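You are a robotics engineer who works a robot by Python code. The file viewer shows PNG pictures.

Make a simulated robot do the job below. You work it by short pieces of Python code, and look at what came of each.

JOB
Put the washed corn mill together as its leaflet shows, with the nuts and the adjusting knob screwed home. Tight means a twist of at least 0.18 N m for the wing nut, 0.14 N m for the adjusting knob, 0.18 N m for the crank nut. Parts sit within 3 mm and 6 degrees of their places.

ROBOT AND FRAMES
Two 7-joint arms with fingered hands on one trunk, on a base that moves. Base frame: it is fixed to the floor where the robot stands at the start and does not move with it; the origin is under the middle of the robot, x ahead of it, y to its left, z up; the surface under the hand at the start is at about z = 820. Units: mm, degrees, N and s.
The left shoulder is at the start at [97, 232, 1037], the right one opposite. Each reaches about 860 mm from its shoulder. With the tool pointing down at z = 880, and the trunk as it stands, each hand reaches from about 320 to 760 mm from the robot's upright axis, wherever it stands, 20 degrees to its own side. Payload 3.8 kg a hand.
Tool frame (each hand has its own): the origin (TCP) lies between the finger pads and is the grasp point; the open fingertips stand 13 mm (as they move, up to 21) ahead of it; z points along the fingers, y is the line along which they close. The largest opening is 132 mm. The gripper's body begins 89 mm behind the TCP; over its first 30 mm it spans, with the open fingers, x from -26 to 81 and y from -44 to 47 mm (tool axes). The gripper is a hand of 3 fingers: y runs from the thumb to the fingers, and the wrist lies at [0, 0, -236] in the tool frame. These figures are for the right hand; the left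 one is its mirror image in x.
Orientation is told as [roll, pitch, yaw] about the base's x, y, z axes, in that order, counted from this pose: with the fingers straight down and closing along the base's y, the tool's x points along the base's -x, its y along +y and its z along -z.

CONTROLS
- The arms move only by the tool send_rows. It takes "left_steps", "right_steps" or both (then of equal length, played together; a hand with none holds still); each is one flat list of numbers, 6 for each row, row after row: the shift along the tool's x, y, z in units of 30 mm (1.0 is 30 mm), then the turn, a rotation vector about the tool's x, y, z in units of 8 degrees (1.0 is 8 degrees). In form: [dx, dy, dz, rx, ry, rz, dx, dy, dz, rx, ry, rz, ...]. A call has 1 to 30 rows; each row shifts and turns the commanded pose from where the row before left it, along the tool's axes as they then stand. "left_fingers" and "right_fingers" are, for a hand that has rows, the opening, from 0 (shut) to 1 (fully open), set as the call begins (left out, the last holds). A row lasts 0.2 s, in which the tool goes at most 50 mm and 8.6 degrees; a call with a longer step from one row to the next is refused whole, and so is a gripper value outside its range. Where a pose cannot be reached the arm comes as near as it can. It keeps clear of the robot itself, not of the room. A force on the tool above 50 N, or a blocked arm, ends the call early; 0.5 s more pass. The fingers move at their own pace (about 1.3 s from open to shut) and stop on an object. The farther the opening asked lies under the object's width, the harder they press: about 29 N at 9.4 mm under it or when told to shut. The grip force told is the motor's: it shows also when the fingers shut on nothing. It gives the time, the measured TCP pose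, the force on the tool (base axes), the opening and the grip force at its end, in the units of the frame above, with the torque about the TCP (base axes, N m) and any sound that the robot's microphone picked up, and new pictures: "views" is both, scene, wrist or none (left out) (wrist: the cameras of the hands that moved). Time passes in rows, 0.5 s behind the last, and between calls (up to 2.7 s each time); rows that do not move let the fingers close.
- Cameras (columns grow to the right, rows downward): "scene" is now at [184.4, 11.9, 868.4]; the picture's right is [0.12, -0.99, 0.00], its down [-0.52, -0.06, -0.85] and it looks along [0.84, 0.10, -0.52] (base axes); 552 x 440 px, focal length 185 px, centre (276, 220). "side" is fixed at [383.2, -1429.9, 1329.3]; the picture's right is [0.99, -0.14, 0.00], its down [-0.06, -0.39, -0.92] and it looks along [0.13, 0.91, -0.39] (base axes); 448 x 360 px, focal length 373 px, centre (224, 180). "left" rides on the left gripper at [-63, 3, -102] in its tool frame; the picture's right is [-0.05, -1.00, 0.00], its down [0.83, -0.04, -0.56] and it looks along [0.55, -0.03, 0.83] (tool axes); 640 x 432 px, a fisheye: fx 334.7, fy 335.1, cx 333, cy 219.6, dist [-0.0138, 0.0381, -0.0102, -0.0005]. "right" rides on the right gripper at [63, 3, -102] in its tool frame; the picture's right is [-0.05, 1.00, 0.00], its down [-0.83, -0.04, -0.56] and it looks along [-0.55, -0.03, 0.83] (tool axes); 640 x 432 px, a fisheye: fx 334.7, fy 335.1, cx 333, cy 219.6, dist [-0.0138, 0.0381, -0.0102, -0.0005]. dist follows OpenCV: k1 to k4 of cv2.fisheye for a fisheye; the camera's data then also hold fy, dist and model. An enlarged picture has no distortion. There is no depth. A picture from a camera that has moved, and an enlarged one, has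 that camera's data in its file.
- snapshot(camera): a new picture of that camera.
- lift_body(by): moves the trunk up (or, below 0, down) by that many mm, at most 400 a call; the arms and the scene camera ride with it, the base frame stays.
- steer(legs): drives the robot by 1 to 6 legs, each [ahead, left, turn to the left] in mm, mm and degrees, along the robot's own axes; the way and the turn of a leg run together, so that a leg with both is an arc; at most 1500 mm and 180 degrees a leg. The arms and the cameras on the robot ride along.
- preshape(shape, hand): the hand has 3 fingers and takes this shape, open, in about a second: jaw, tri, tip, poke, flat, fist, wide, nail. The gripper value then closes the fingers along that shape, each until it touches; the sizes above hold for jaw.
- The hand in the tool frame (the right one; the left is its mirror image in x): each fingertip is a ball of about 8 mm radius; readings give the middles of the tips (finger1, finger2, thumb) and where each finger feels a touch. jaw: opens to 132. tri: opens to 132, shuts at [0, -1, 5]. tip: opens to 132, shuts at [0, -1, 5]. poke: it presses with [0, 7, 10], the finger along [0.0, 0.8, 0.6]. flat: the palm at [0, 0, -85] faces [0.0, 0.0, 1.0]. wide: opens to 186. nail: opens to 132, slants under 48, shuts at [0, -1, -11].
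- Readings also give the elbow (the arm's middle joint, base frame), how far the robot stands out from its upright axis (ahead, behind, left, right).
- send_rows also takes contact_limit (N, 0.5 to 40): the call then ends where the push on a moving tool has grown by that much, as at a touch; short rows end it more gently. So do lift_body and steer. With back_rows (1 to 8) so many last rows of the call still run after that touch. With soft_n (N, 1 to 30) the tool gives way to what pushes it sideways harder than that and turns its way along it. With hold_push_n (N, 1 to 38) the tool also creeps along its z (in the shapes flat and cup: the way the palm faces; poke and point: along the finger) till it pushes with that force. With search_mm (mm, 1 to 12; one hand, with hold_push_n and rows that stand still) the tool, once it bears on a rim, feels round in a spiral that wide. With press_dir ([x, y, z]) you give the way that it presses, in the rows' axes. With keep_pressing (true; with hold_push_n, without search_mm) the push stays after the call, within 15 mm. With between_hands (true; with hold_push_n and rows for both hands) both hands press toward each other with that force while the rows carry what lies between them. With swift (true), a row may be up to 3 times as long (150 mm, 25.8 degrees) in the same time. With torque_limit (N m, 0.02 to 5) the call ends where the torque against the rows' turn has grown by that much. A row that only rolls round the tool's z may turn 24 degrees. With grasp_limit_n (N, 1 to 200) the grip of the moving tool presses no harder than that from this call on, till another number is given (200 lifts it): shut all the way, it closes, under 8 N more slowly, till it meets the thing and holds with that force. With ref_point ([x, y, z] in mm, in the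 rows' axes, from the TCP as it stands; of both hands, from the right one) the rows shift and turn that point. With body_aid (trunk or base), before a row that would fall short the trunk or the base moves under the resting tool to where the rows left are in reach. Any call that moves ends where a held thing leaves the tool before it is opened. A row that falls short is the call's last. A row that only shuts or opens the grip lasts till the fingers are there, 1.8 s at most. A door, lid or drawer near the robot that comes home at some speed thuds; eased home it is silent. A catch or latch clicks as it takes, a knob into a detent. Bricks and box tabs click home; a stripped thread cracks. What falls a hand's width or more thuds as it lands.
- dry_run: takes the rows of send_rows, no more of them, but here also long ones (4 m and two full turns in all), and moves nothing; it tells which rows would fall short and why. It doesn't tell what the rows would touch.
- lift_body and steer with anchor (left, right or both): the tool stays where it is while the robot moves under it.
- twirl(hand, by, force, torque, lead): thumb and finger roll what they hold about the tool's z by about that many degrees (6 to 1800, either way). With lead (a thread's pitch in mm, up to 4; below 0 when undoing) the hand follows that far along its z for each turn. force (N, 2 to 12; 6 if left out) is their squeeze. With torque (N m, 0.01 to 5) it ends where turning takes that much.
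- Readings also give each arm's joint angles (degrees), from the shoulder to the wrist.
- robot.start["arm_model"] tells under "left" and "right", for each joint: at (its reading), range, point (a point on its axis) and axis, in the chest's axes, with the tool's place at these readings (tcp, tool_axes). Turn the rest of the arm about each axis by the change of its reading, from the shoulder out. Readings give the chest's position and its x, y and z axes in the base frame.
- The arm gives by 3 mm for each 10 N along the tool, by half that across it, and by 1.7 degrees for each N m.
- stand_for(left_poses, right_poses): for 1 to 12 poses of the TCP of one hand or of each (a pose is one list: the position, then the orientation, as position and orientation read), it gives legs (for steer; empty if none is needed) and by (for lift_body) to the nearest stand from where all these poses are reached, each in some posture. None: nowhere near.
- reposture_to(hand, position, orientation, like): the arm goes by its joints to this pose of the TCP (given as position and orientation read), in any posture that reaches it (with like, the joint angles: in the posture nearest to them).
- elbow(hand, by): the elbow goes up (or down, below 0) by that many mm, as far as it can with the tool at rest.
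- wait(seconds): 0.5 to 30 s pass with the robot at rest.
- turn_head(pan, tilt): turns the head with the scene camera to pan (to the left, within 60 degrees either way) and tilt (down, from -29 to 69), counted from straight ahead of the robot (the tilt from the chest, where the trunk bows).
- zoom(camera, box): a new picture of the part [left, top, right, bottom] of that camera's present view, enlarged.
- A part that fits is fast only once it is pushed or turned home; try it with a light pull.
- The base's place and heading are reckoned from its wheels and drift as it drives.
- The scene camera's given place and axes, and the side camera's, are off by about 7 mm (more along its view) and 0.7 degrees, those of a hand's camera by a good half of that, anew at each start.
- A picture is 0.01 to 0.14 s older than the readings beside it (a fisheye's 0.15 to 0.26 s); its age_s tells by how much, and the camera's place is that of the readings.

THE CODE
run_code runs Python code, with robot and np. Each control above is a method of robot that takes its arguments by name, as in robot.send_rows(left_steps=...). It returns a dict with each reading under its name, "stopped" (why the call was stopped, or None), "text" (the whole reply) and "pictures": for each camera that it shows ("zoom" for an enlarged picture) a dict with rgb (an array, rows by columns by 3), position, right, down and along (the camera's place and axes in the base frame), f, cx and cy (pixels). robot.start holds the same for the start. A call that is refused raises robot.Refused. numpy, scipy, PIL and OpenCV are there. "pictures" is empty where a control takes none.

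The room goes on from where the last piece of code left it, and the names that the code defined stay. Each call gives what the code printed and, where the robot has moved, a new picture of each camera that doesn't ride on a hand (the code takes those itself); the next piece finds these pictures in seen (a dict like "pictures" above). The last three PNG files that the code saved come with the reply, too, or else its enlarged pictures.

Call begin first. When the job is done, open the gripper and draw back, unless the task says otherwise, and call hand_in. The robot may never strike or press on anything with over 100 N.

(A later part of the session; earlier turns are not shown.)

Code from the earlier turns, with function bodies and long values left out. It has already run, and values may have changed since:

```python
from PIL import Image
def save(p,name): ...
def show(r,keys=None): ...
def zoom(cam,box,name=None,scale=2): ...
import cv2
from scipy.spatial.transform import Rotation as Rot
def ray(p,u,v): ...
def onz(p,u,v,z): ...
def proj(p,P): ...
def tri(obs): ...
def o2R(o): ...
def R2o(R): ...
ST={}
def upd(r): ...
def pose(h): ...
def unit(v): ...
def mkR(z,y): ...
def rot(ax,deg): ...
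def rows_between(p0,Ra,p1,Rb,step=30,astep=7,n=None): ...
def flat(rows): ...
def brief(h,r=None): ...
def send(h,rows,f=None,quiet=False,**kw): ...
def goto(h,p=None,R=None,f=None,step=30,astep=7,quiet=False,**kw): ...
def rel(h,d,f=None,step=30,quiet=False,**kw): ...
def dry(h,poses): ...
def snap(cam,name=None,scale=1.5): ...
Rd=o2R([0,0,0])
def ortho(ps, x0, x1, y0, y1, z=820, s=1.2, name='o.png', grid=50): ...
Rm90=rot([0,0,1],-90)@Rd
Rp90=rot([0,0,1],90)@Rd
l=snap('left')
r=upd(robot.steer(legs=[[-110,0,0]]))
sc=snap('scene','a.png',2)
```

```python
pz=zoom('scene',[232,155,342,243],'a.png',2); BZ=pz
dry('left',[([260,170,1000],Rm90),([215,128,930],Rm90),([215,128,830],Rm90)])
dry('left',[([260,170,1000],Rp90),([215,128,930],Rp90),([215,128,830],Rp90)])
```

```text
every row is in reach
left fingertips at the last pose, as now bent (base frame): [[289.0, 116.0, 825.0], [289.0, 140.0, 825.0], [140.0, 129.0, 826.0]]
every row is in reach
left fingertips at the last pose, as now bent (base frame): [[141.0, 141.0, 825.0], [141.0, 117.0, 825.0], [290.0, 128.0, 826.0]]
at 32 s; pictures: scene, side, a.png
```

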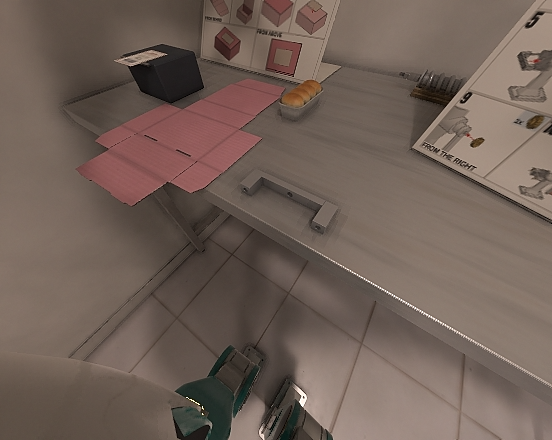

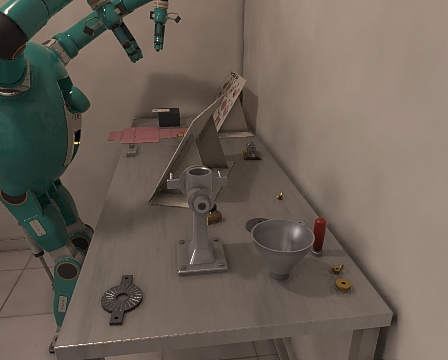

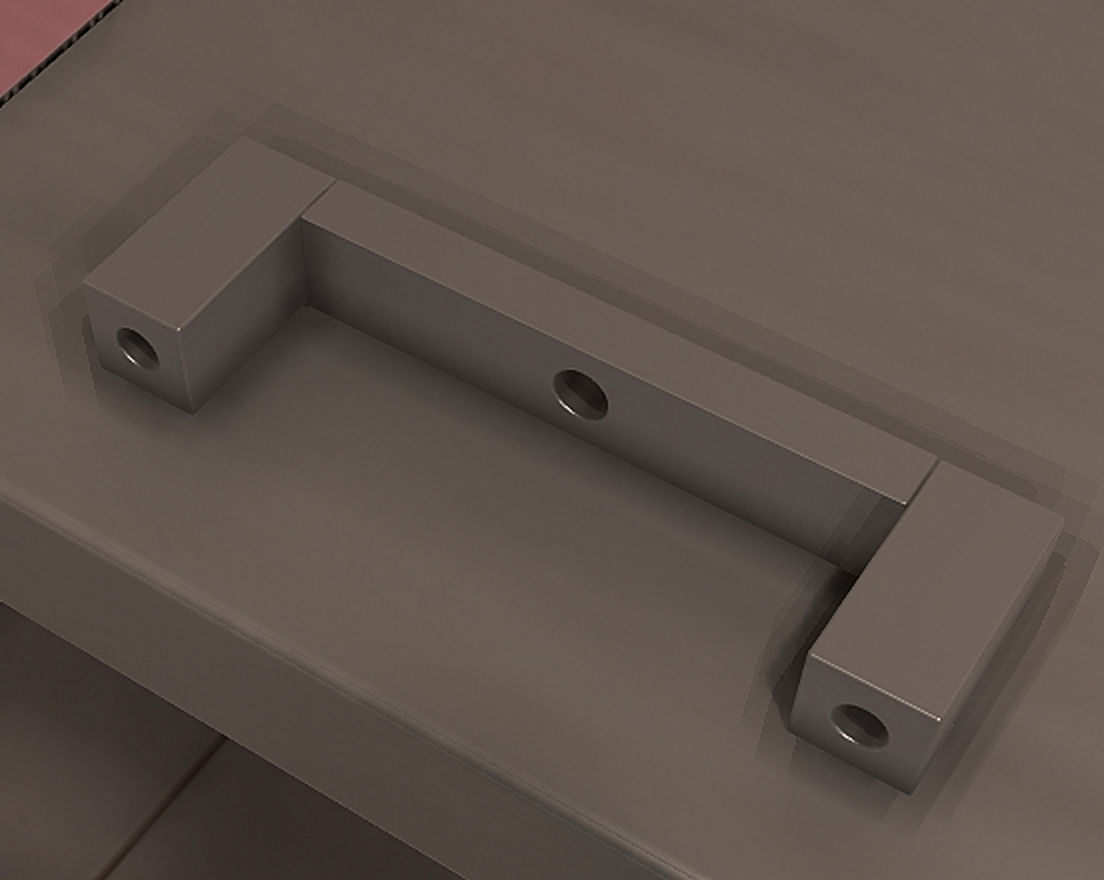

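```python
for uv in [(243,137),(1064,522),(940,720),(808,655),(180,328),(84,284),(302,217),(905,504)]:
    print(uv,onz(BZ,uv[0]/2,uv[1]/2,840))
for uv in [(193,413),(910,795),(790,732)]: print(uv,onz(BZ,uv[0]/2,uv[1]/2,820))
goto('left',[270,170,1030],Rm90,f=0.4)
goto('left',[215,128,910],Rm90)
upd(robot.wait(seconds=0.5))
l=snap('left','l.png'); LB=l
ortho(l,130,300,20,240,z=840,s=4,grid=10)
```

```text
(243, 137) [222.86 187.8  840.  ]
(1064, 522) [222.99  60.54 840.  ]
(940, 720) [188.02  60.54 840.  ]
(808, 655) [187.58  77.2  840.  ]
(180, 328) [187.7  171.13 840.  ]
(84, 284) [186.84 187.11 840.  ]
(302, 217) [214.11 170.61 840.  ]
(905, 504) [214.58  77.95 840.  ]
(193, 413) [189.78 173.41 820.  ]
(910, 795) [190.13  60.77 820.  ]
(790, 732) [189.96  77.36 820.  ]
left: p=[ 268.1  170.6 1032.4] o=[  0.1   0.  -90.2] F=[0.1 0.5 0.3] T=[-0.02 -0.03  0.02] w=52.3 g=0.1 q=[ 103   69  -80  120  -75   85 -108] | left joints allow a turn about the tool's z of: [60.0, -300.0]
left: p=[215.9 129.6 909.9] o=[  0.    0.1 -90. ] F=[0.  0.7 0.9] T=[0.03 0.02 0.01] w=52.3 g=0.1 q=[ 93  59 -88 130 -94  75 -90] | left joints allow a turn about the tool's z of: [80.0, -260.0]
at 37 s; pictures: scene, side, l.png, o.png
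```

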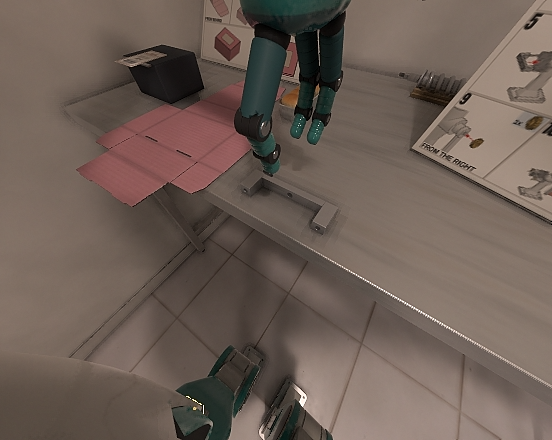

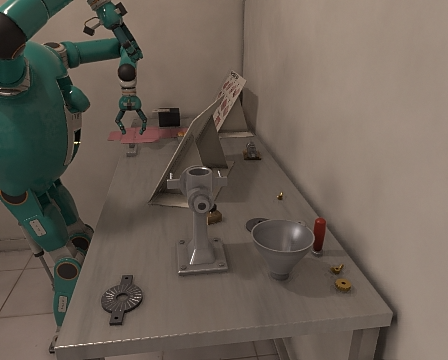

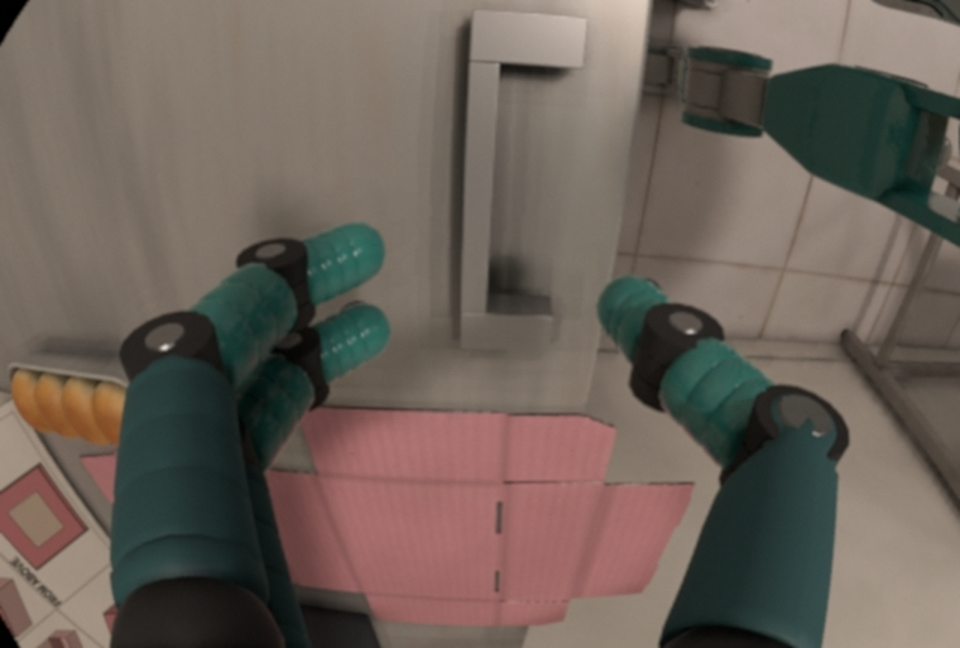

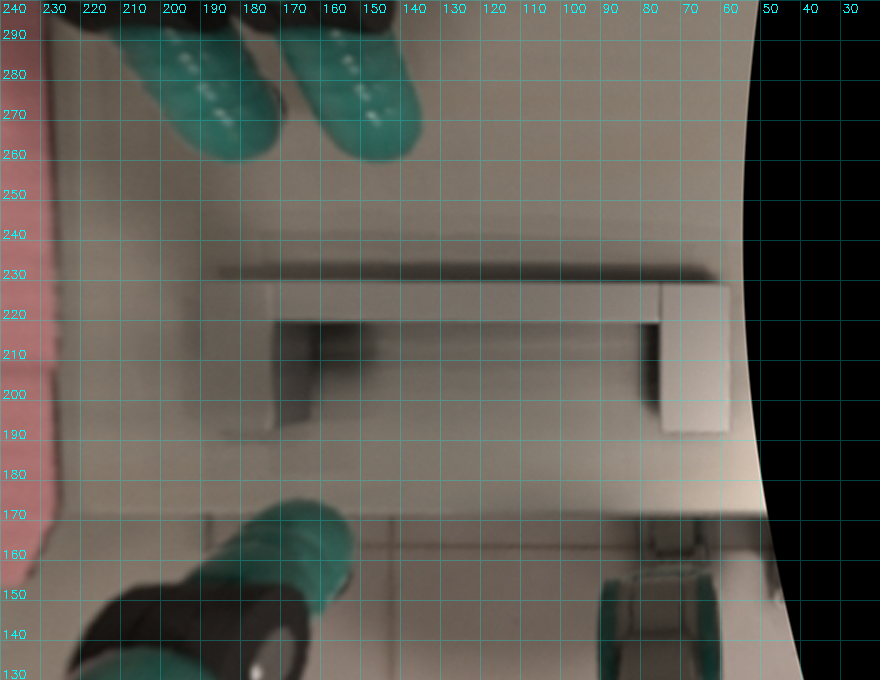

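```python
goto('left',[224,123,860],Rm90,f=0.25)
print(ST['left_fingertips'])
r=rel('left',[0,0,-30],step=2,contact_limit=3)
print(ST['left_fingertips'])
print(r['text'])
```

```text
left: p=[226.4 121.1 859.6] o=[  0.    0.1 -90. ] F=[-1.   0.4  0.2] T=[ 0.    0.02 -0.04] w=37.1 g=2.2 q=[  89   54  -92  125 -100   71  -89] | left joints allow a turn about the tool's z of: [80.0, -270.0]
[[-11.8, 27.2, 5.0], [11.6, 27.0, 4.5], [-0.1, -28.0, 3.8]]
left: p=[225.6 121.6 852.5] o=[ -0.1   0.1 -90. ] F=[ 0.3 -0.5  0.8] T=[ 0.   -0.01  0.  ] w=33.6 g=0.1 q=[  88   54  -92  124 -101   71  -89] STOP: stopped in row 5 (left hand): the force on the tool changed by as much as was asked; the commanded pose now lies on the row's line, as far along as the tool got | left_touch: [-, -, [-4.7, -28.9, 14.3]] | left joints allow a turn about the tool's z of: [80.0, -270.0] | stopped in row 5 (left hand): the force on the tool changed by as much as was asked; the commanded pose now lies on the row's line, as far along as the tool got
[[-12.2, 24.1, 4.5], [12.0, 23.7, 4.9], [0.1, -26.3, 3.1]]
clock: 39.2
left_position: [225.6, 121.6, 852.5]
left_orientation: [-0.1, 0.1, -90.0]
left_force: [0.3, -0.5, 0.8]
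left_ft_torque: [0.0, -0.01, 0.0]
left_gripper_width: 33.6
left_grip_force: 0.1
left_shape: jaw
left_fingertips: [[-12.2, 24.1, 4.5], [12.0, 23.7, 4.9], [0.1, -26.3, 3.1]]
left_touch: [-, -, [-4.7, -28.9, 14.3]]
left_joint angles: [88.3, 53.9, -92.0, 124.5, -101.2, 71.0, -89.2]
left_elbow: [199.8, 401.8, 1188.2]
right_position: [291.5, -300.5, 1239.3]
right_orientation: [0.0, -30.2, 0.0]
right_force: [-0.8, 0.2, 0.0]
right_ft_torque: [0.02, 0.01, -0.03]
right_gripper_width: 0.3
right_grip_force: 29.0
right_shape: jaw
right_fingertips: [[12.3, -1.0, 2.9], [-12.4, -1.2, 3.3], [0.1, -1.5, 0.7]]
right_joint angles: [95.7, 93.2, -39.9, 120.4, 101.6, -99.1, -35.6]
right_elbow: [30.5, -521.9, 1301.6]
left joints allow a turn about the tool's z of: [80.0, -270.0]
trunk travel left (down, up): [-476.0, 6.0]
robot x, y, heading: [-108.8, 0.3, -0.4]
stands out: [425.0, 280.0, 473.0, 588.0]
chest position: [-121.6, 0.6, 1178.6]
chest axes: [[0.9886, -0.0009, -0.1503], [0.0009, 1.0, 0.0], [0.1503, -0.0001, 0.9886]]
head pan, tilt: [34.3, 55.1]
stopped in row 5 (left hand): the force on the tool changed by as much as was asked; the commanded pose now lies on the row's line, as far along as the tool got
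at 39 s; pictures: scene, side
```

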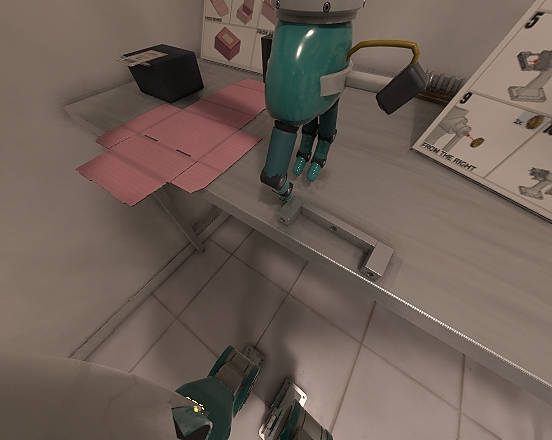

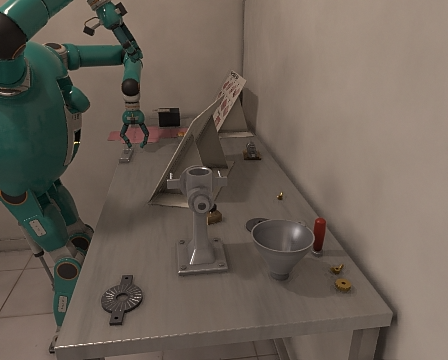

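```python
rel('left',[0,0,20],step=4)
goto('left',[224,85,910],Rm90,step=10)
upd(robot.wait(seconds=1))
l=snap('left','l.png')
ortho(l,130,300,-40,200,z=838,s=4,grid=10)
pz=zoom('scene',[265,185,405,297],'a.png',2); BZ=pz
```

```text
left: p=[224.9 120.2 870.5] o=[  0.   0. -90.] F=[ 1.1 -0.6 -0.3] T=[ 0.   -0.01 -0.02] w=33.6 g=0.1 q=[ 90  55 -91 126 -99  72 -90] | left joints allow a turn about the tool's z of: [80.0, -260.0]
left: p=[224.4  87.1 911. ] o=[  0.    0.1 -90. ] F=[-0.3 -0.1  0. ] T=[ 0.01  0.   -0.03] w=33.6 g=0.0 q=[ 95  51 -86 124 -92  76 -86] | left joints allow a turn about the tool's z of: [80.0, -260.0]
at 43 s; pictures: scene, side, l.png, o.png, a.png
```

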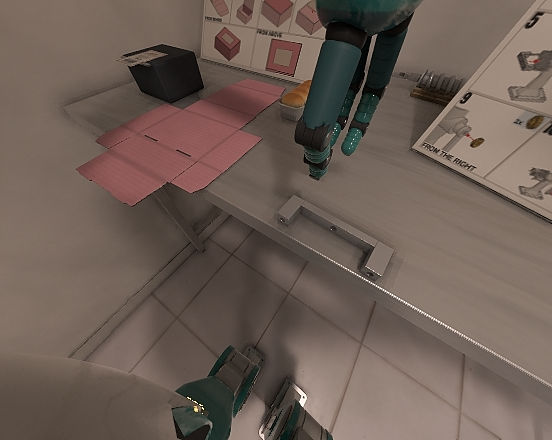

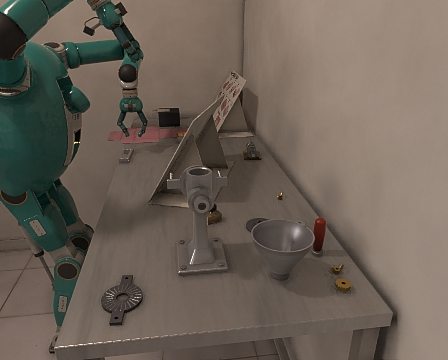

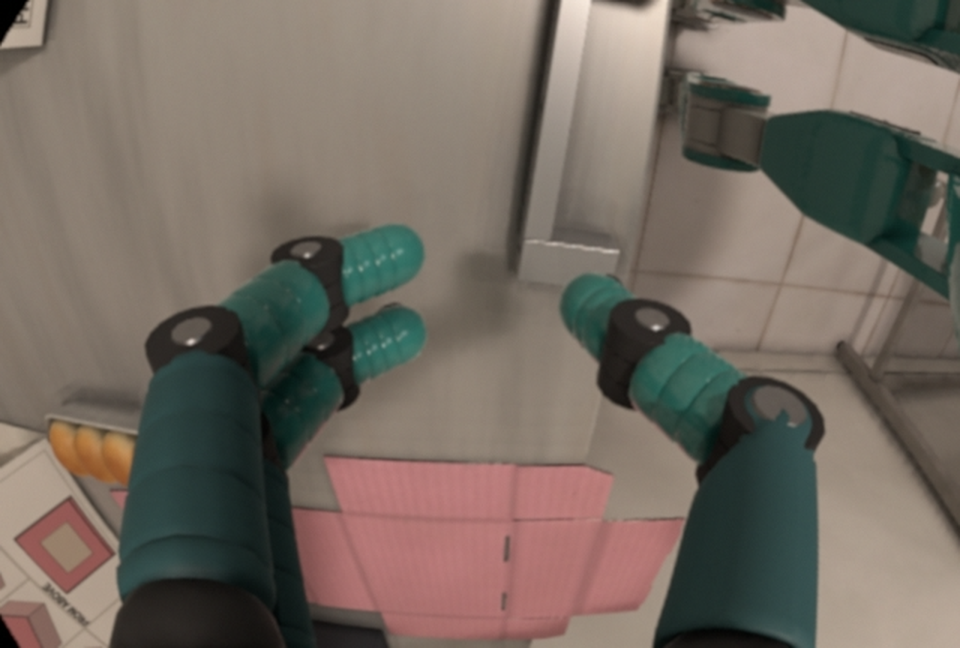

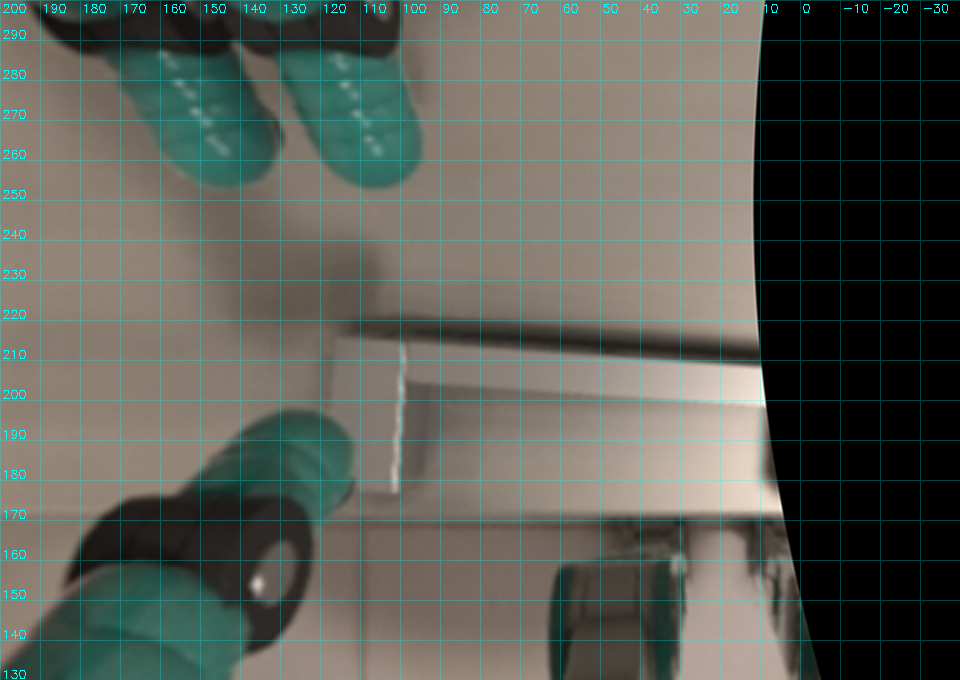

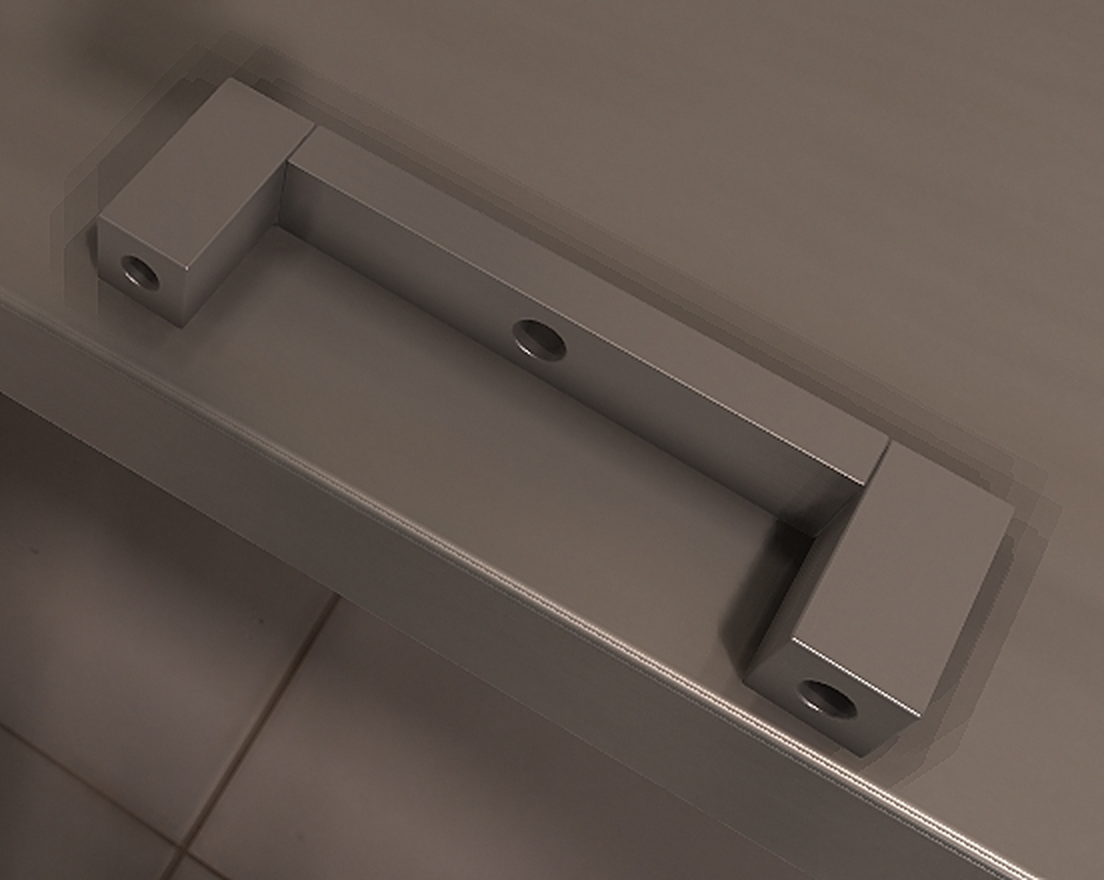

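```python
def Ryaw(a): return rot([0,0,1],a)@Rd
goto('left',[206.5,51,865],Ryaw(-94),step=10)
upd(robot.wait(seconds=1))
l=snap('left','l.png')
ortho(l,150,270,-40,140,z=838,s=5,grid=10)
```

```text
left: p=[205.6  49.5 866.9] o=[  0.2  -0.3 -93.8] F=[0.6 0.6 0.4] T=[0.   0.03 0.01] w=33.6 g=0.0 q=[  92   42  -90  122 -100   74  -83] | left joints allow a turn about the tool's z of: [90.0, -260.0]
at 46 s; pictures: scene, side, l.png, o.png
```

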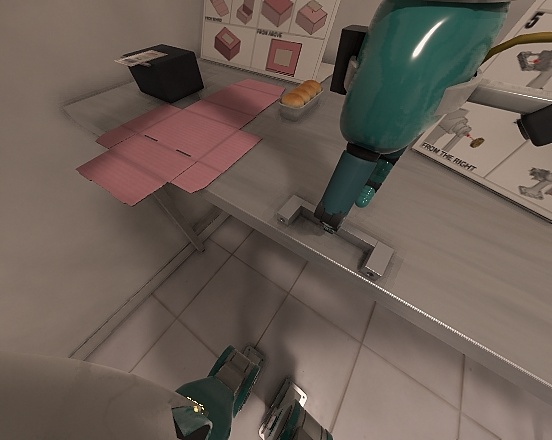

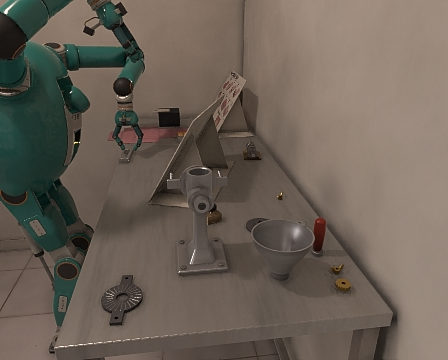

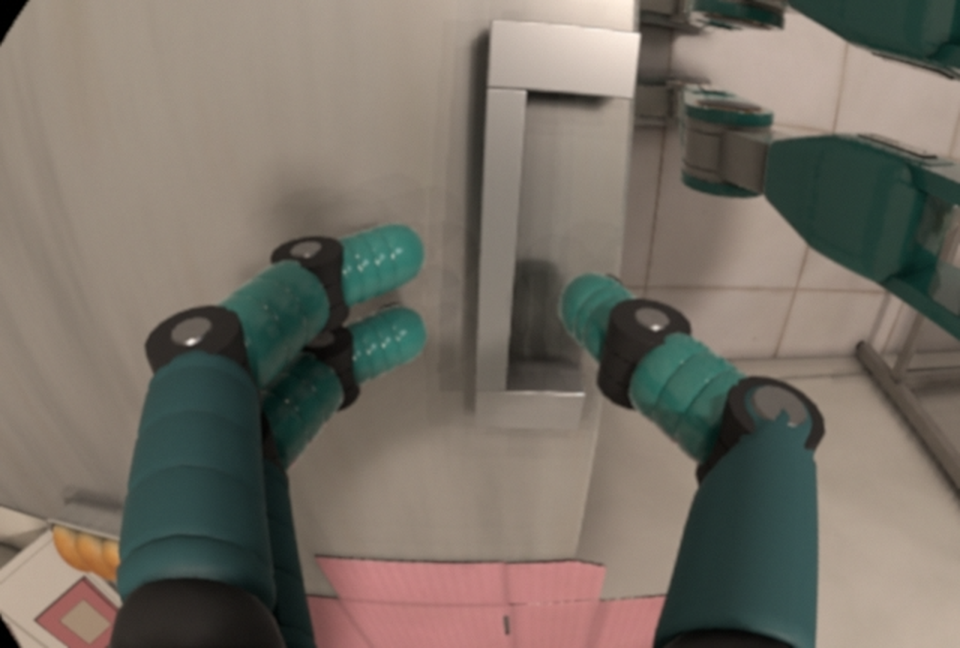

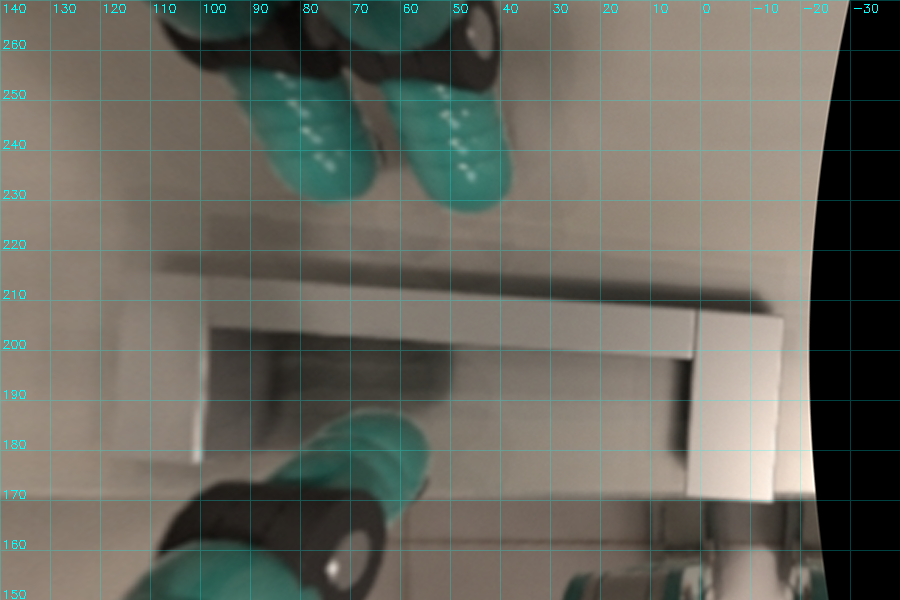

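```python
def brief(h,r=None):
    r=r or ST
    s=f"{h}: p={np.array(r[h+'_position'])} o={np.array(r[h+'_orientation'])} F={np.array(r[h+'_force'])} T={np.array(r[h+'_ft_torque'])} w={r[h+'_gripper_width']} g={r[h+'_grip_force']} q={np.round(r[h+'_joint angles']).astype(int)}"
    known=('clock','left_','right_','trunk travel','robot x','stands out','chest','head pan','left joints allow','right joints allow')
    ex=[l for l in r['text'].split('\n') if not l.startswith(known) or l.startswith(h+'_touch')]
    if r.get('stopped') and not any(r['stopped'] in e for e in ex): s+=f" STOP: {r['stopped']}"
    if ex: s+=' | '+' | '.join(ex)
    print(s)
def hold(h,f=None,n=3,**kw): return send(h,[[0]*6]*n,f,**kw)
r=goto('left',[206.5,50,830],Ryaw(-94),step=2,contact_limit=3)
print(ST['left_fingertips'])
```

```text
left: p=[207.8  48.9 833.6] o=[ -0.2   0.2 -94. ] F=[-0.3 -0.1  0.2] T=[ 0.01  0.02 -0.02] w=33.3 g=0.0 q=[  89   40  -93  119 -103   72  -84] | left_touch: [-, -, [-3.1, -28.9, 15.3]] | stopped in row 18 (left hand): the force on the tool changed by as much as was asked; the commanded pose now lies on the row's line, as far along as the tool got
[[-12.2, 24.1, 4.5], [12.0, 23.7, 4.9], [0.1, -26.3, 3.1]]
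at 50 s; pictures: scene, side
```

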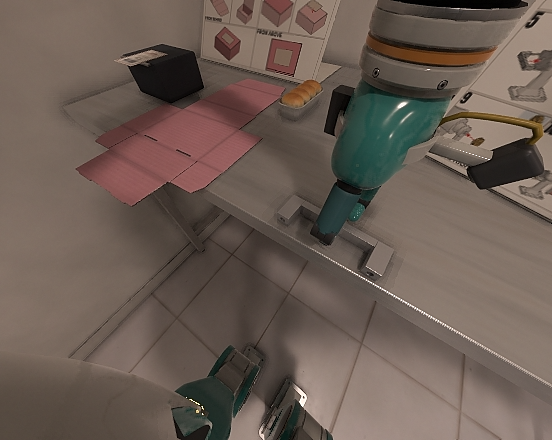

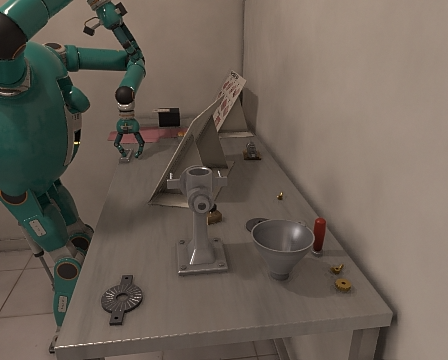

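```python
rel('left',[0,0,1.5])
hold('left',f=0,n=6)
print(ST['left_fingertips'])
rel('left',[0,0,30],step=5)
hold('left',n=5)
snap('left','l.png');
```

```text
left: p=[208.5  49.7 834.5] o=[ -0.2   0.2 -94. ] F=[-0.4  0.4 -0.1] T=[0.01 0.   0.  ] w=33.3 g=0.0 q=[  90   40  -93  120 -103   72  -84]
left: p=[208.5  49.7 834.1] o=[ -0.1   0.2 -94. ] F=[-0.2  0.   0.1] T=[-0.01  0.   -0.01] w=6.7 g=28.6 q=[  90   40  -93  120 -103   72  -84] | left_touch: [[-11.5, 1.3, 4.5], [12.0, 2.5, 3.4], [0.1, -8.1, 2.5]]
[[-12.1, 6.7, 3.5], [11.9, 7.2, 5.1], [0.1, -11.4, 3.2]]
left: p=[208.9  48.9 865.5] o=[ -0.1   0.2 -94. ] F=[-0.7  0.2 -1.4] T=[-0.04 -0.01 -0.01] w=6.7 g=28.9 q=[ 92  42 -90 122 -99  74 -84] | left_touch: [[-12.1, 2.1, 3.7], [12.1, 1.6, 3.6], [0.6, -7.9, 2.5]]
left: p=[208.9  48.9 865.4] o=[ -0.1   0.2 -94. ] F=[-0.3  0.4 -1.7] T=[-0.01 -0.04  0.02] w=6.7 g=28.5 q=[ 92  42 -90 122 -99  74 -84] | left_touch: [[-11.3, 2.3, 3.3], [12.3, 2.1, 4.0], [-0.4, -7.7, 2.5]]
at 56 s; pictures: scene, side, l.png
```

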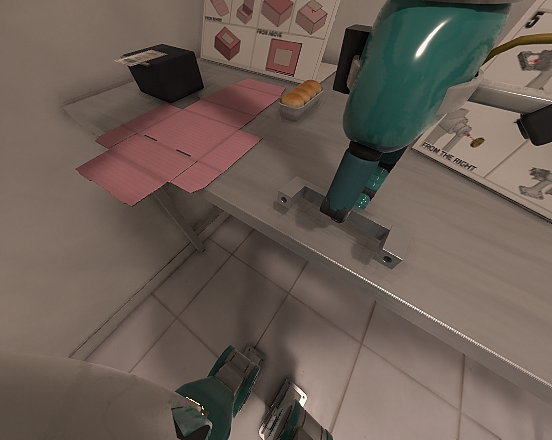

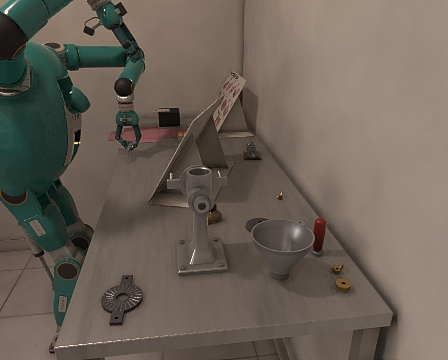

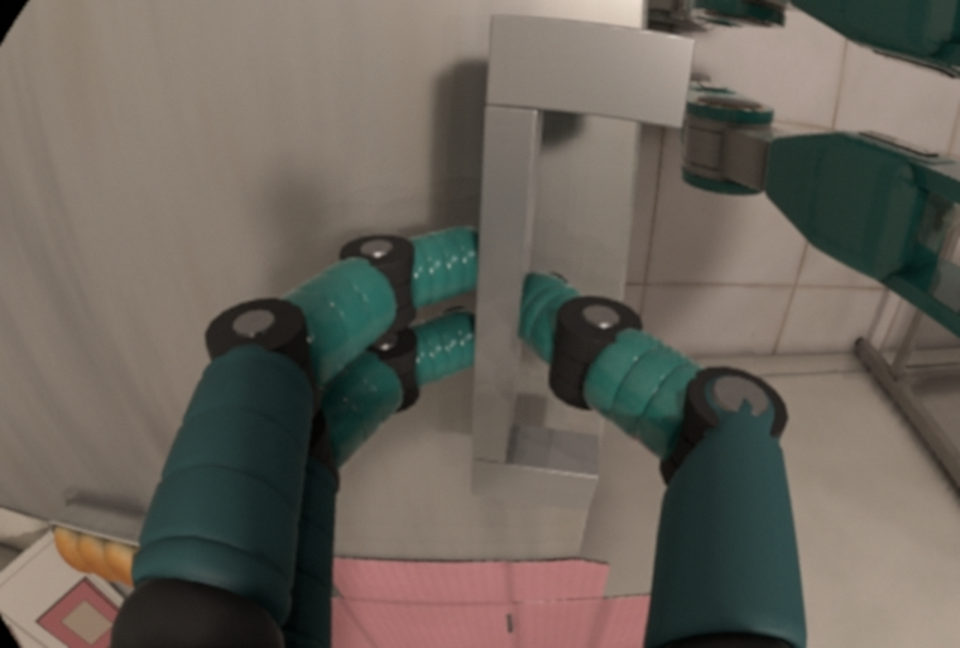

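```python
goto('left',[230,120,980],Ryaw(-80),step=20)
goto('left',[230,380,1020],Ryaw(0),step=25)
upd(robot.turn_head(pan=-25,tilt=5))
sc=snap('scene','a.png',2); SC3=sc
PZ2=zoom('side',[130,80,290,210],'b.png',2.5)
```

```text
left: p=[229.9 120.4 980.5] o=[ -0.3  -0.2 -80.2] F=[ 1.  -0.1 -2.1] T=[-0.01 -0.04  0.02] w=6.4 g=29.2 q=[100  61 -81 127 -82  80 -84] | left_touch: [[-12.2, 1.6, 4.1], [11.6, 2.1, 3.9], [0.8, -7.7, 2.0]]
left: p=[ 226.3  381.5 1021.9] o=[ 0.2 -0.1 -0.1] F=[-0.2  0.7 -2.2] T=[-0.03 -0.03 -0.01] w=6.4 g=29.2 q=[ 94 105 -82 124 -75  83 -52] | left_touch: [[-12.4, 1.9, 4.0], [12.3, 2.6, 4.8], [-0.6, -7.9, 1.8]]
at 63 s; pictures: scene, side, a.png, b.png
```

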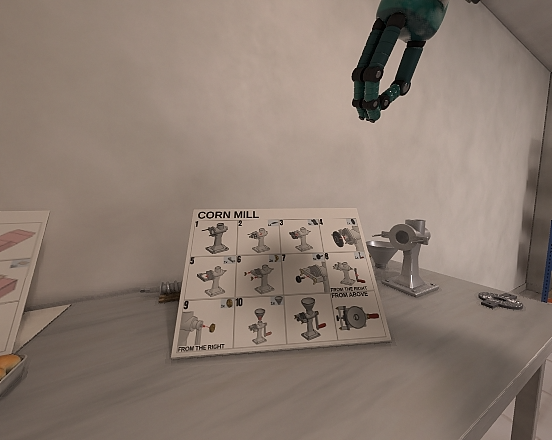

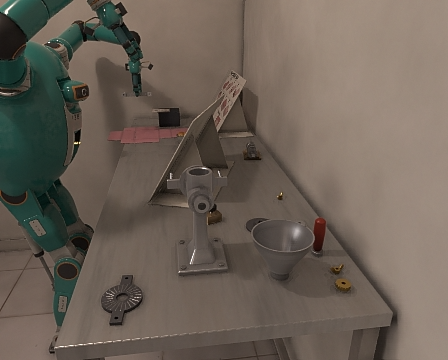

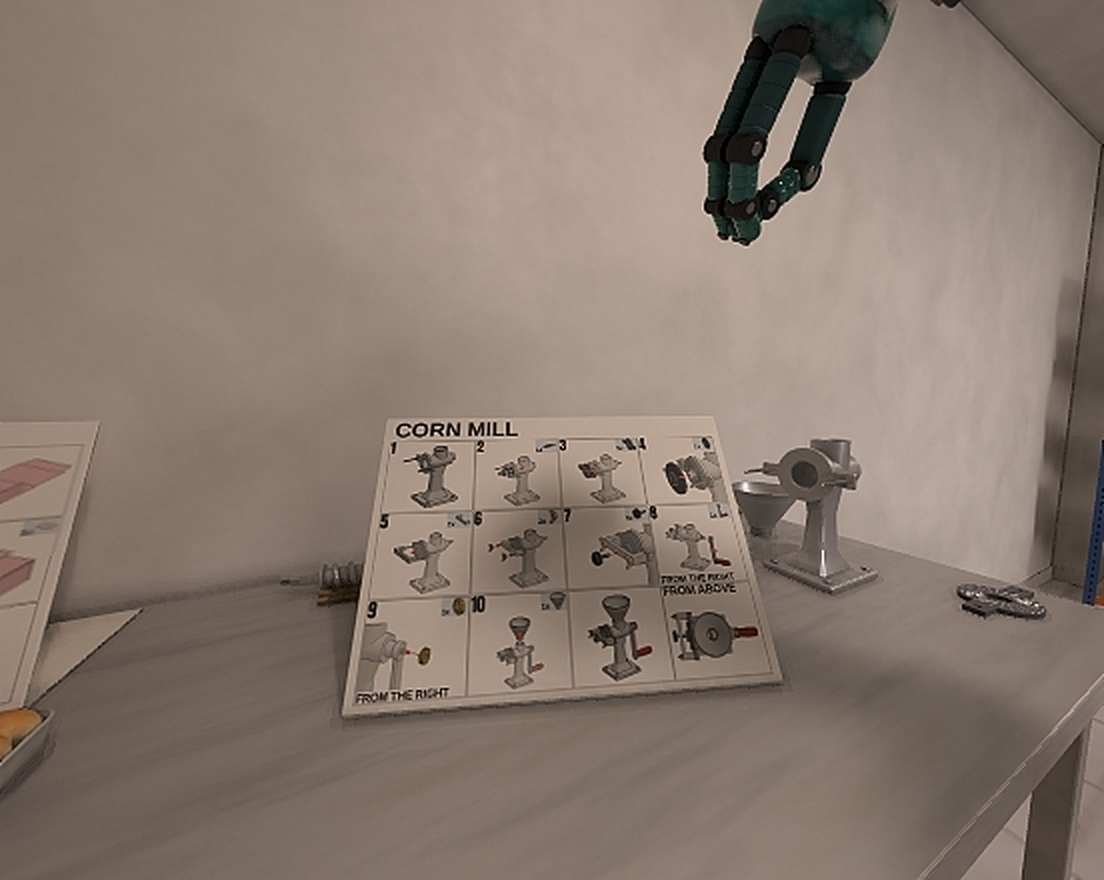

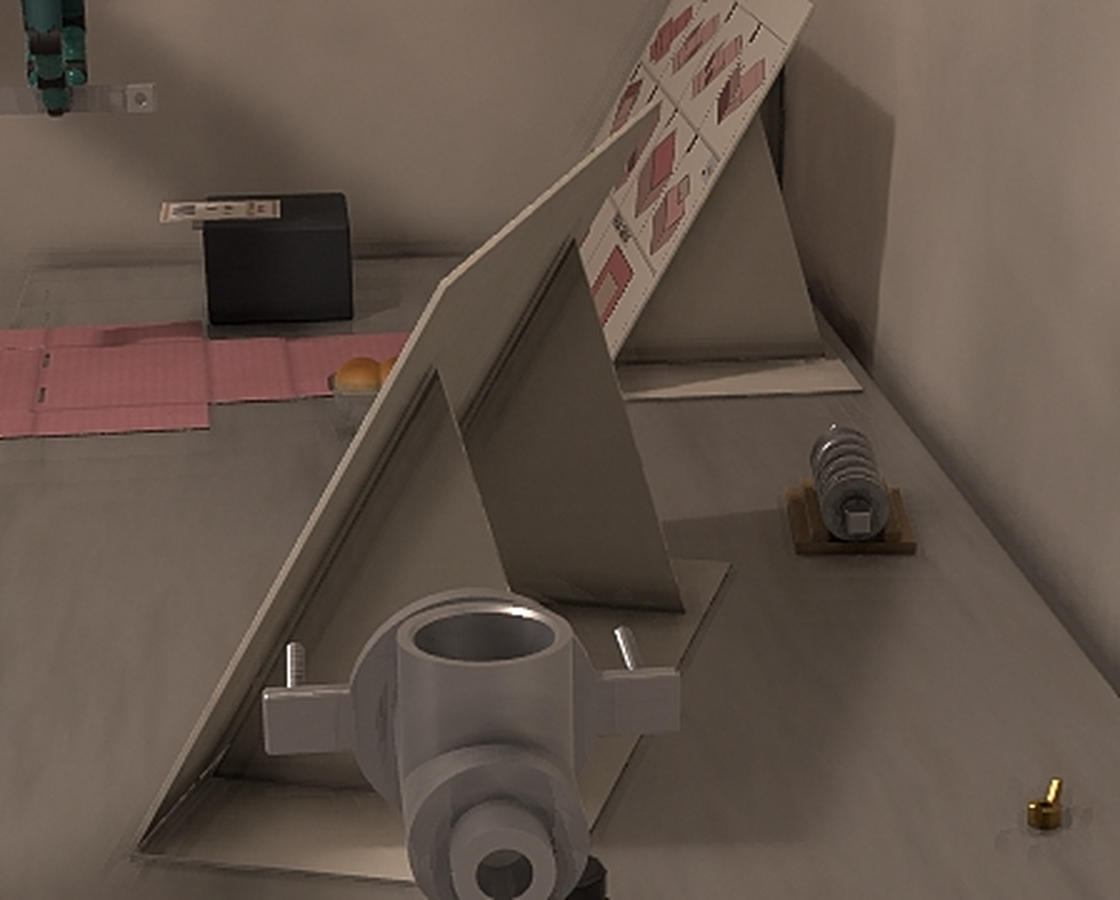

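```python
TR,e1=tri([(SC3,712/2,416/2),(PZ2,444/2.5,283/2.5)]); TL,e2=tri([(SC3,387/2,417/2),(PZ2,659/2.5,103/2.5)])
BR,e3=tri([(SC3,783/2,682/2),(PZ2,137/2.5,851/2.5)]); BL=onz(SC3,342/2,717/2,821)
print(TR,e1,TL,e2,BR,e3,BL)
e=unit((TL-TR)*[1,1,0]); nh=np.array([-e[1],e[0],0]); 
sl=(BR-TR); sl=unit(sl-e*(sl@e)); print(e,nh,sl,np.degrees(np.arccos(-sl[2])))
nn=np.cross(sl,e); nn*=np.sign(nn@nh); print(nn)
Gm=(TL+TR)/2+sl*14
for a in (30,45):
  z=np.cos(np.radians(a))*sl+np.sin(np.radians(a))*e
  for sg in (1,-1):
    R=mkR(z,sg*nn); print(a,sg,'x',R[:,0])
    if R[2,0]>0:
        Rend=rot([0,0,1],-70)@R
        dry('right',[(Gm-z*80+[0,0,30],R),(Gm,R),([450,-245,Gm[2]],rot([0,0,1],-35)@R),([445,-250,Gm[2]],Rend),([432,55,Gm[2]],Rend)])
```

```text
[ 441.63 -439.61 1085.82] [3.2, 3.2] [ 581.12  -51.16 1084.05] [4.42, 4.42] [ 303.8  -397.77  826.33] [2.55, 2.55] [451.75  -1.49 821.  ]
[ 0.34  0.94 -0.  ] [-0.94  0.34  0.  ] [-0.46  0.16 -0.87] 29.003866180870954
[-0.82  0.3   0.48]
30 1 x [-0.52 -0.73 -0.44]
30 -1 x [0.52 0.73 0.44]
right hand would fall short: row 3, 4, 5 (row 3: joint 6 at its end (1 is at the shoulder); short by 80.0 mm and 45.0 degrees; another posture of the arm reaches the last pose; with body_aid the robot looks for a place from which the rows are in reach)
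right fingertips at the last pose, as now bent (base frame): [[444.0, 54.0, 1076.0], [423.0, 60.0, 1065.0], [433.0, 57.0, 1073.0]]
45 1 x [-0.56 -0.55 -0.62]
45 -1 x [0.56 0.55 0.62]
right hand would fall short: row 3, 4 (row 3: joint 6 at its end (1 is at the shoulder); short by 70.0 mm and 42.0 degrees; another posture of the arm reaches the last pose; with body_aid the robot looks for a place from which the rows are in reach)
right fingertips at the last pose, as now bent (base frame): [[442.0, 53.0, 1078.0], [425.0, 61.0, 1064.0], [433.0, 57.0, 1073.0]]
at 63 s; pictures: scene, side
```

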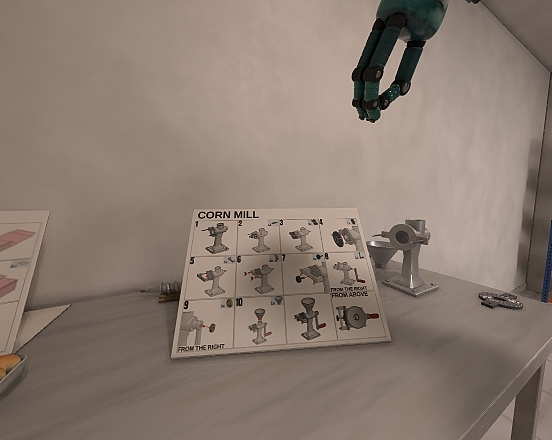

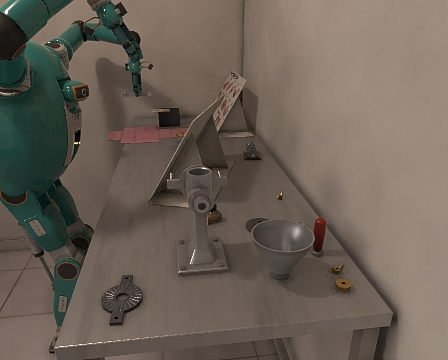

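```python
from scipy.optimize import least_squares
AM=robot.start['arm_model']
def chest(): return np.array(ST['chest position'],float), np.array(ST['chest axes'],float).T
def fk(h,q,ch=None,full=False):
    m=AM[h]; cp,cR=ch or chest()
    R=np.eye(3);t=np.zeros(3);pts=[]
    for i in range(7):
        a=unit(m['axis'][i]);p=np.array(m['point'][i]);pts.append(cp+cR@(R@p+t))
        Ri=Rot.from_rotvec(a*np.radians(q[i]-m['at'][i])).as_matrix()
        t=t+R@(p-Ri@p);R=R@Ri
    P=cp+cR@(R@np.array(m['tcp'])+t); RR=cR@R@np.array(m['tool_axes']).T
    return (P,RR,pts) if full else (P,RR)
for h in ('left','right'):
    P,R,pts=fk(h,ST[h+'_joint angles'],full=True); print(P,pose(h)[0],R2o(R),ST[h+'_orientation'],np.array(pts),ST[h+'_elbow'])
def ik(h,P,R,q0=None,ch=None,w=0.02):
    rg=np.array(AM[h]['range']); q0=np.clip(np.array(ST[h+'_joint angles'] if q0 is None else q0,float),rg[:,0]+.5,rg[:,1]-.5)
    mid=rg.mean(1);half=(rg[:,1]-rg[:,0])/2
    def f(q):
        p,r=fk(h,q,ch); return np.r_[p-P,np.degrees(Rot.from_matrix(r@R.T).as_rotvec())*3,w*0.2*(q-q0),w*30*((q-mid)/half)**5]
    s=least_squares(f,q0,bounds=(rg[:,0],rg[:,1]),max_nfev=60)
    return s.x,np.linalg.norm(s.fun[:6])
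for a in (0,30,45,60,75):
  for dx in (0,100):
    z=np.cos(np.radians(a))*sl+np.sin(np.radians(a))*e; R=mkR(z,-nn); cp,cR=chest(); ch=(cp+[dx,0,0],cR)
    q,er=ik('right',Gm,R,ch=ch); print(a,dx,q.round(),round(er,1),fk('right',q,ch,True)[2][3].round())
```

```text
[ 226.08  380.61 1021.93] [ 226.3  381.3 1021.8] [ 0.34 -0.06 -0.06] [0.3, -0.1, -0.2] [[-102.18  173.68 1176.23]
 [ -78.81  236.21 1193.66]
 [ -71.27  328.49 1221.65]
 [ -24.02  540.97 1288.09]
 [  68.52  504.01 1283.95]
 [ 225.83  379.3  1258.34]
 [ 225.84  379.54 1203.36]] [-20.9, 540.9, 1285.5]
[ 290.2  -299.93 1240.47] [ 290.4 -299.3 1239.9] [ -0.07 -30.26   0.15] [0.0, -30.2, 0.0] [[-102.49 -174.12 1176.26]
 [ -79.18 -236.46 1194.38]
 [ -51.9  -325.54 1220.57]
 [  30.97 -521.59 1300.94]
 [  87.37 -462.71 1358.34]
 [ 171.17 -299.94 1444.68]
 [ 198.88 -300.02 1397.17]] [33.2, -522.8, 1301.5]
0 0 [ 104.   31.  -70.   11.   98. -113.   25.] 48.5 [ 240. -259. 1247.]
0 100 [ 108.   46. -101.   42.  134. -111.   38.] 0.0 [ 318. -335. 1277.]
30 0 [  97.   39.  -58.   11.  114. -108.   30.] 21.7 [ 234. -313. 1227.]
30 100 [ 87.  64. -64.  62. 132. -97.  50.] 0.0 [ 267. -446. 1217.]
45 0 [  93.   42.  -58.   11.  128. -105.   30.] 6.8 [ 229. -335. 1207.]
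45 100 [ 70.  67. -43.  70. 132. -89.  53.] 0.0 [ 235. -479. 1166.]
60 0 [ 76.  49. -34.  34. 125. -95.  39.] 0.0 [ 197. -401. 1150.]
60 100 [ 52.  65. -23.  77. 131. -81.  54.] 0.0 [ 201. -495. 1109.]
75 0 [ 61.  49. -17.  49. 126. -84.  43.] 0.0 [ 162. -428. 1087.]
75 100 [ 39.  60. -10.  84. 132. -72.  52.] 0.0 [ 167. -497. 1055.]
at 63 s; pictures: none, as the robot has not moved
```

```python
r=upd(robot.steer(legs=[[90,0,0]])); print(r['robot x, y, heading'],r['stopped'])
a=45; zL=np.cos(np.radians(a))*sl+np.sin(np.radians(a))*e; RL=mkR(zL,-nn)
Gm=(TL+TR)/2+sl*18
Rend=rot([0,0,1],-70)@RL
pre=Gm-sl*70
dry('right',[([450,-300,1200],RL),(pre,RL),(Gm,RL),([480,-235,Gm[2]],rot([0,0,1],-35)@RL),([440,-250,Gm[2]],Rend),([432,55,Gm[2]],Rend)])
dry('right',[([450,-300,1200],RL),(pre,RL)])
```

```text
[-19.0, 0.8, -0.0] None
every row is in reach
right fingertips at the last pose, as now bent (base frame): [[443.0, 51.0, 1075.0], [426.0, 59.0, 1061.0], [433.0, 55.0, 1070.0]]
every row is in reach
right fingertips at the last pose, as now bent (base frame): [[541.0, -246.0, 1137.0], [528.0, -259.0, 1122.0], [534.0, -254.0, 1131.0]]
at 64 s; pictures: scene, side
```

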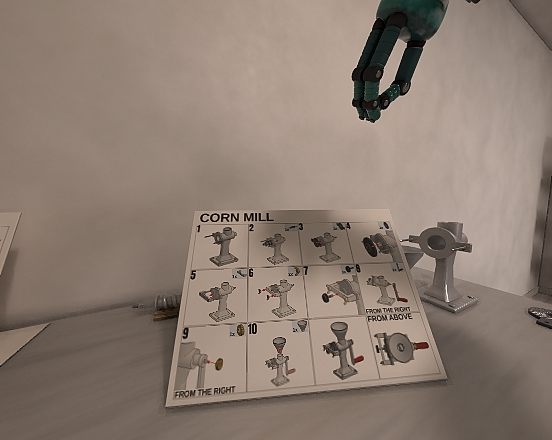

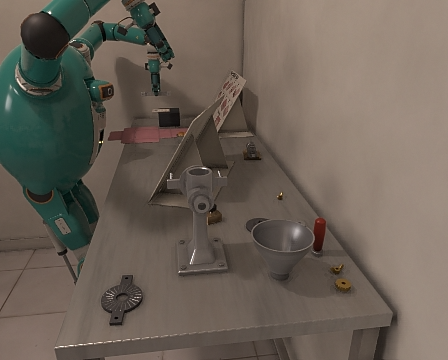

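```python
goto('right',[450,-300,1220],RL,f=0.4)
goto('right',pre,RL,step=15)
upd(robot.wait(seconds=1))
rp=snap('right','r.png')
def draw(p,name,pts=(),lines=(),scale=1.5):
    im=cv2.resize(np.asarray(p['rgb']).astype('uint8'),None,fx=scale,fy=scale,interpolation=cv2.INTER_CUBIC)
    for P in pts:
        u=(proj(p,P)+.5)*scale-.5; cv2.drawMarker(im,(int(round(u[0])),int(round(u[1]))),(255,0,0),cv2.MARKER_CROSS,9,1)
    for L in lines:
        L=np.array(L,float)
        if len(L)==2: L=np.linspace(L[0],L[1],20)
        u=np.array([(proj(p,P)+.5)*scale-.5 for P in L]); cv2.polylines(im,[np.round(u*16).astype('int32')],False,(0,255,0),1,cv2.LINE_AA,4)
    Image.fromarray(im).save(name)
draw(rp,'r.png',[TL,TR,Gm],[(TL,TR)])
```

```text
right: p=[ 449.9 -303.5 1221.4] o=[ -38.4   38.3 -135.7] F=[0.  0.6 0.3] T=[ 0.03  0.01 -0.01] w=51.6 g=0.0 q=[ 95  82 -66  67 151 -99  53]
right: p=[ 537.1 -252.6 1131.5] o=[ -38.3   38.1 -135.6] F=[-0.4  0.1  0.3] T=[ 0.01 -0.03  0.  ] w=51.7 g=0.1 q=[ 92  64 -70  50 146 -95  44]
at 72 s; pictures: scene, side, r.png
```

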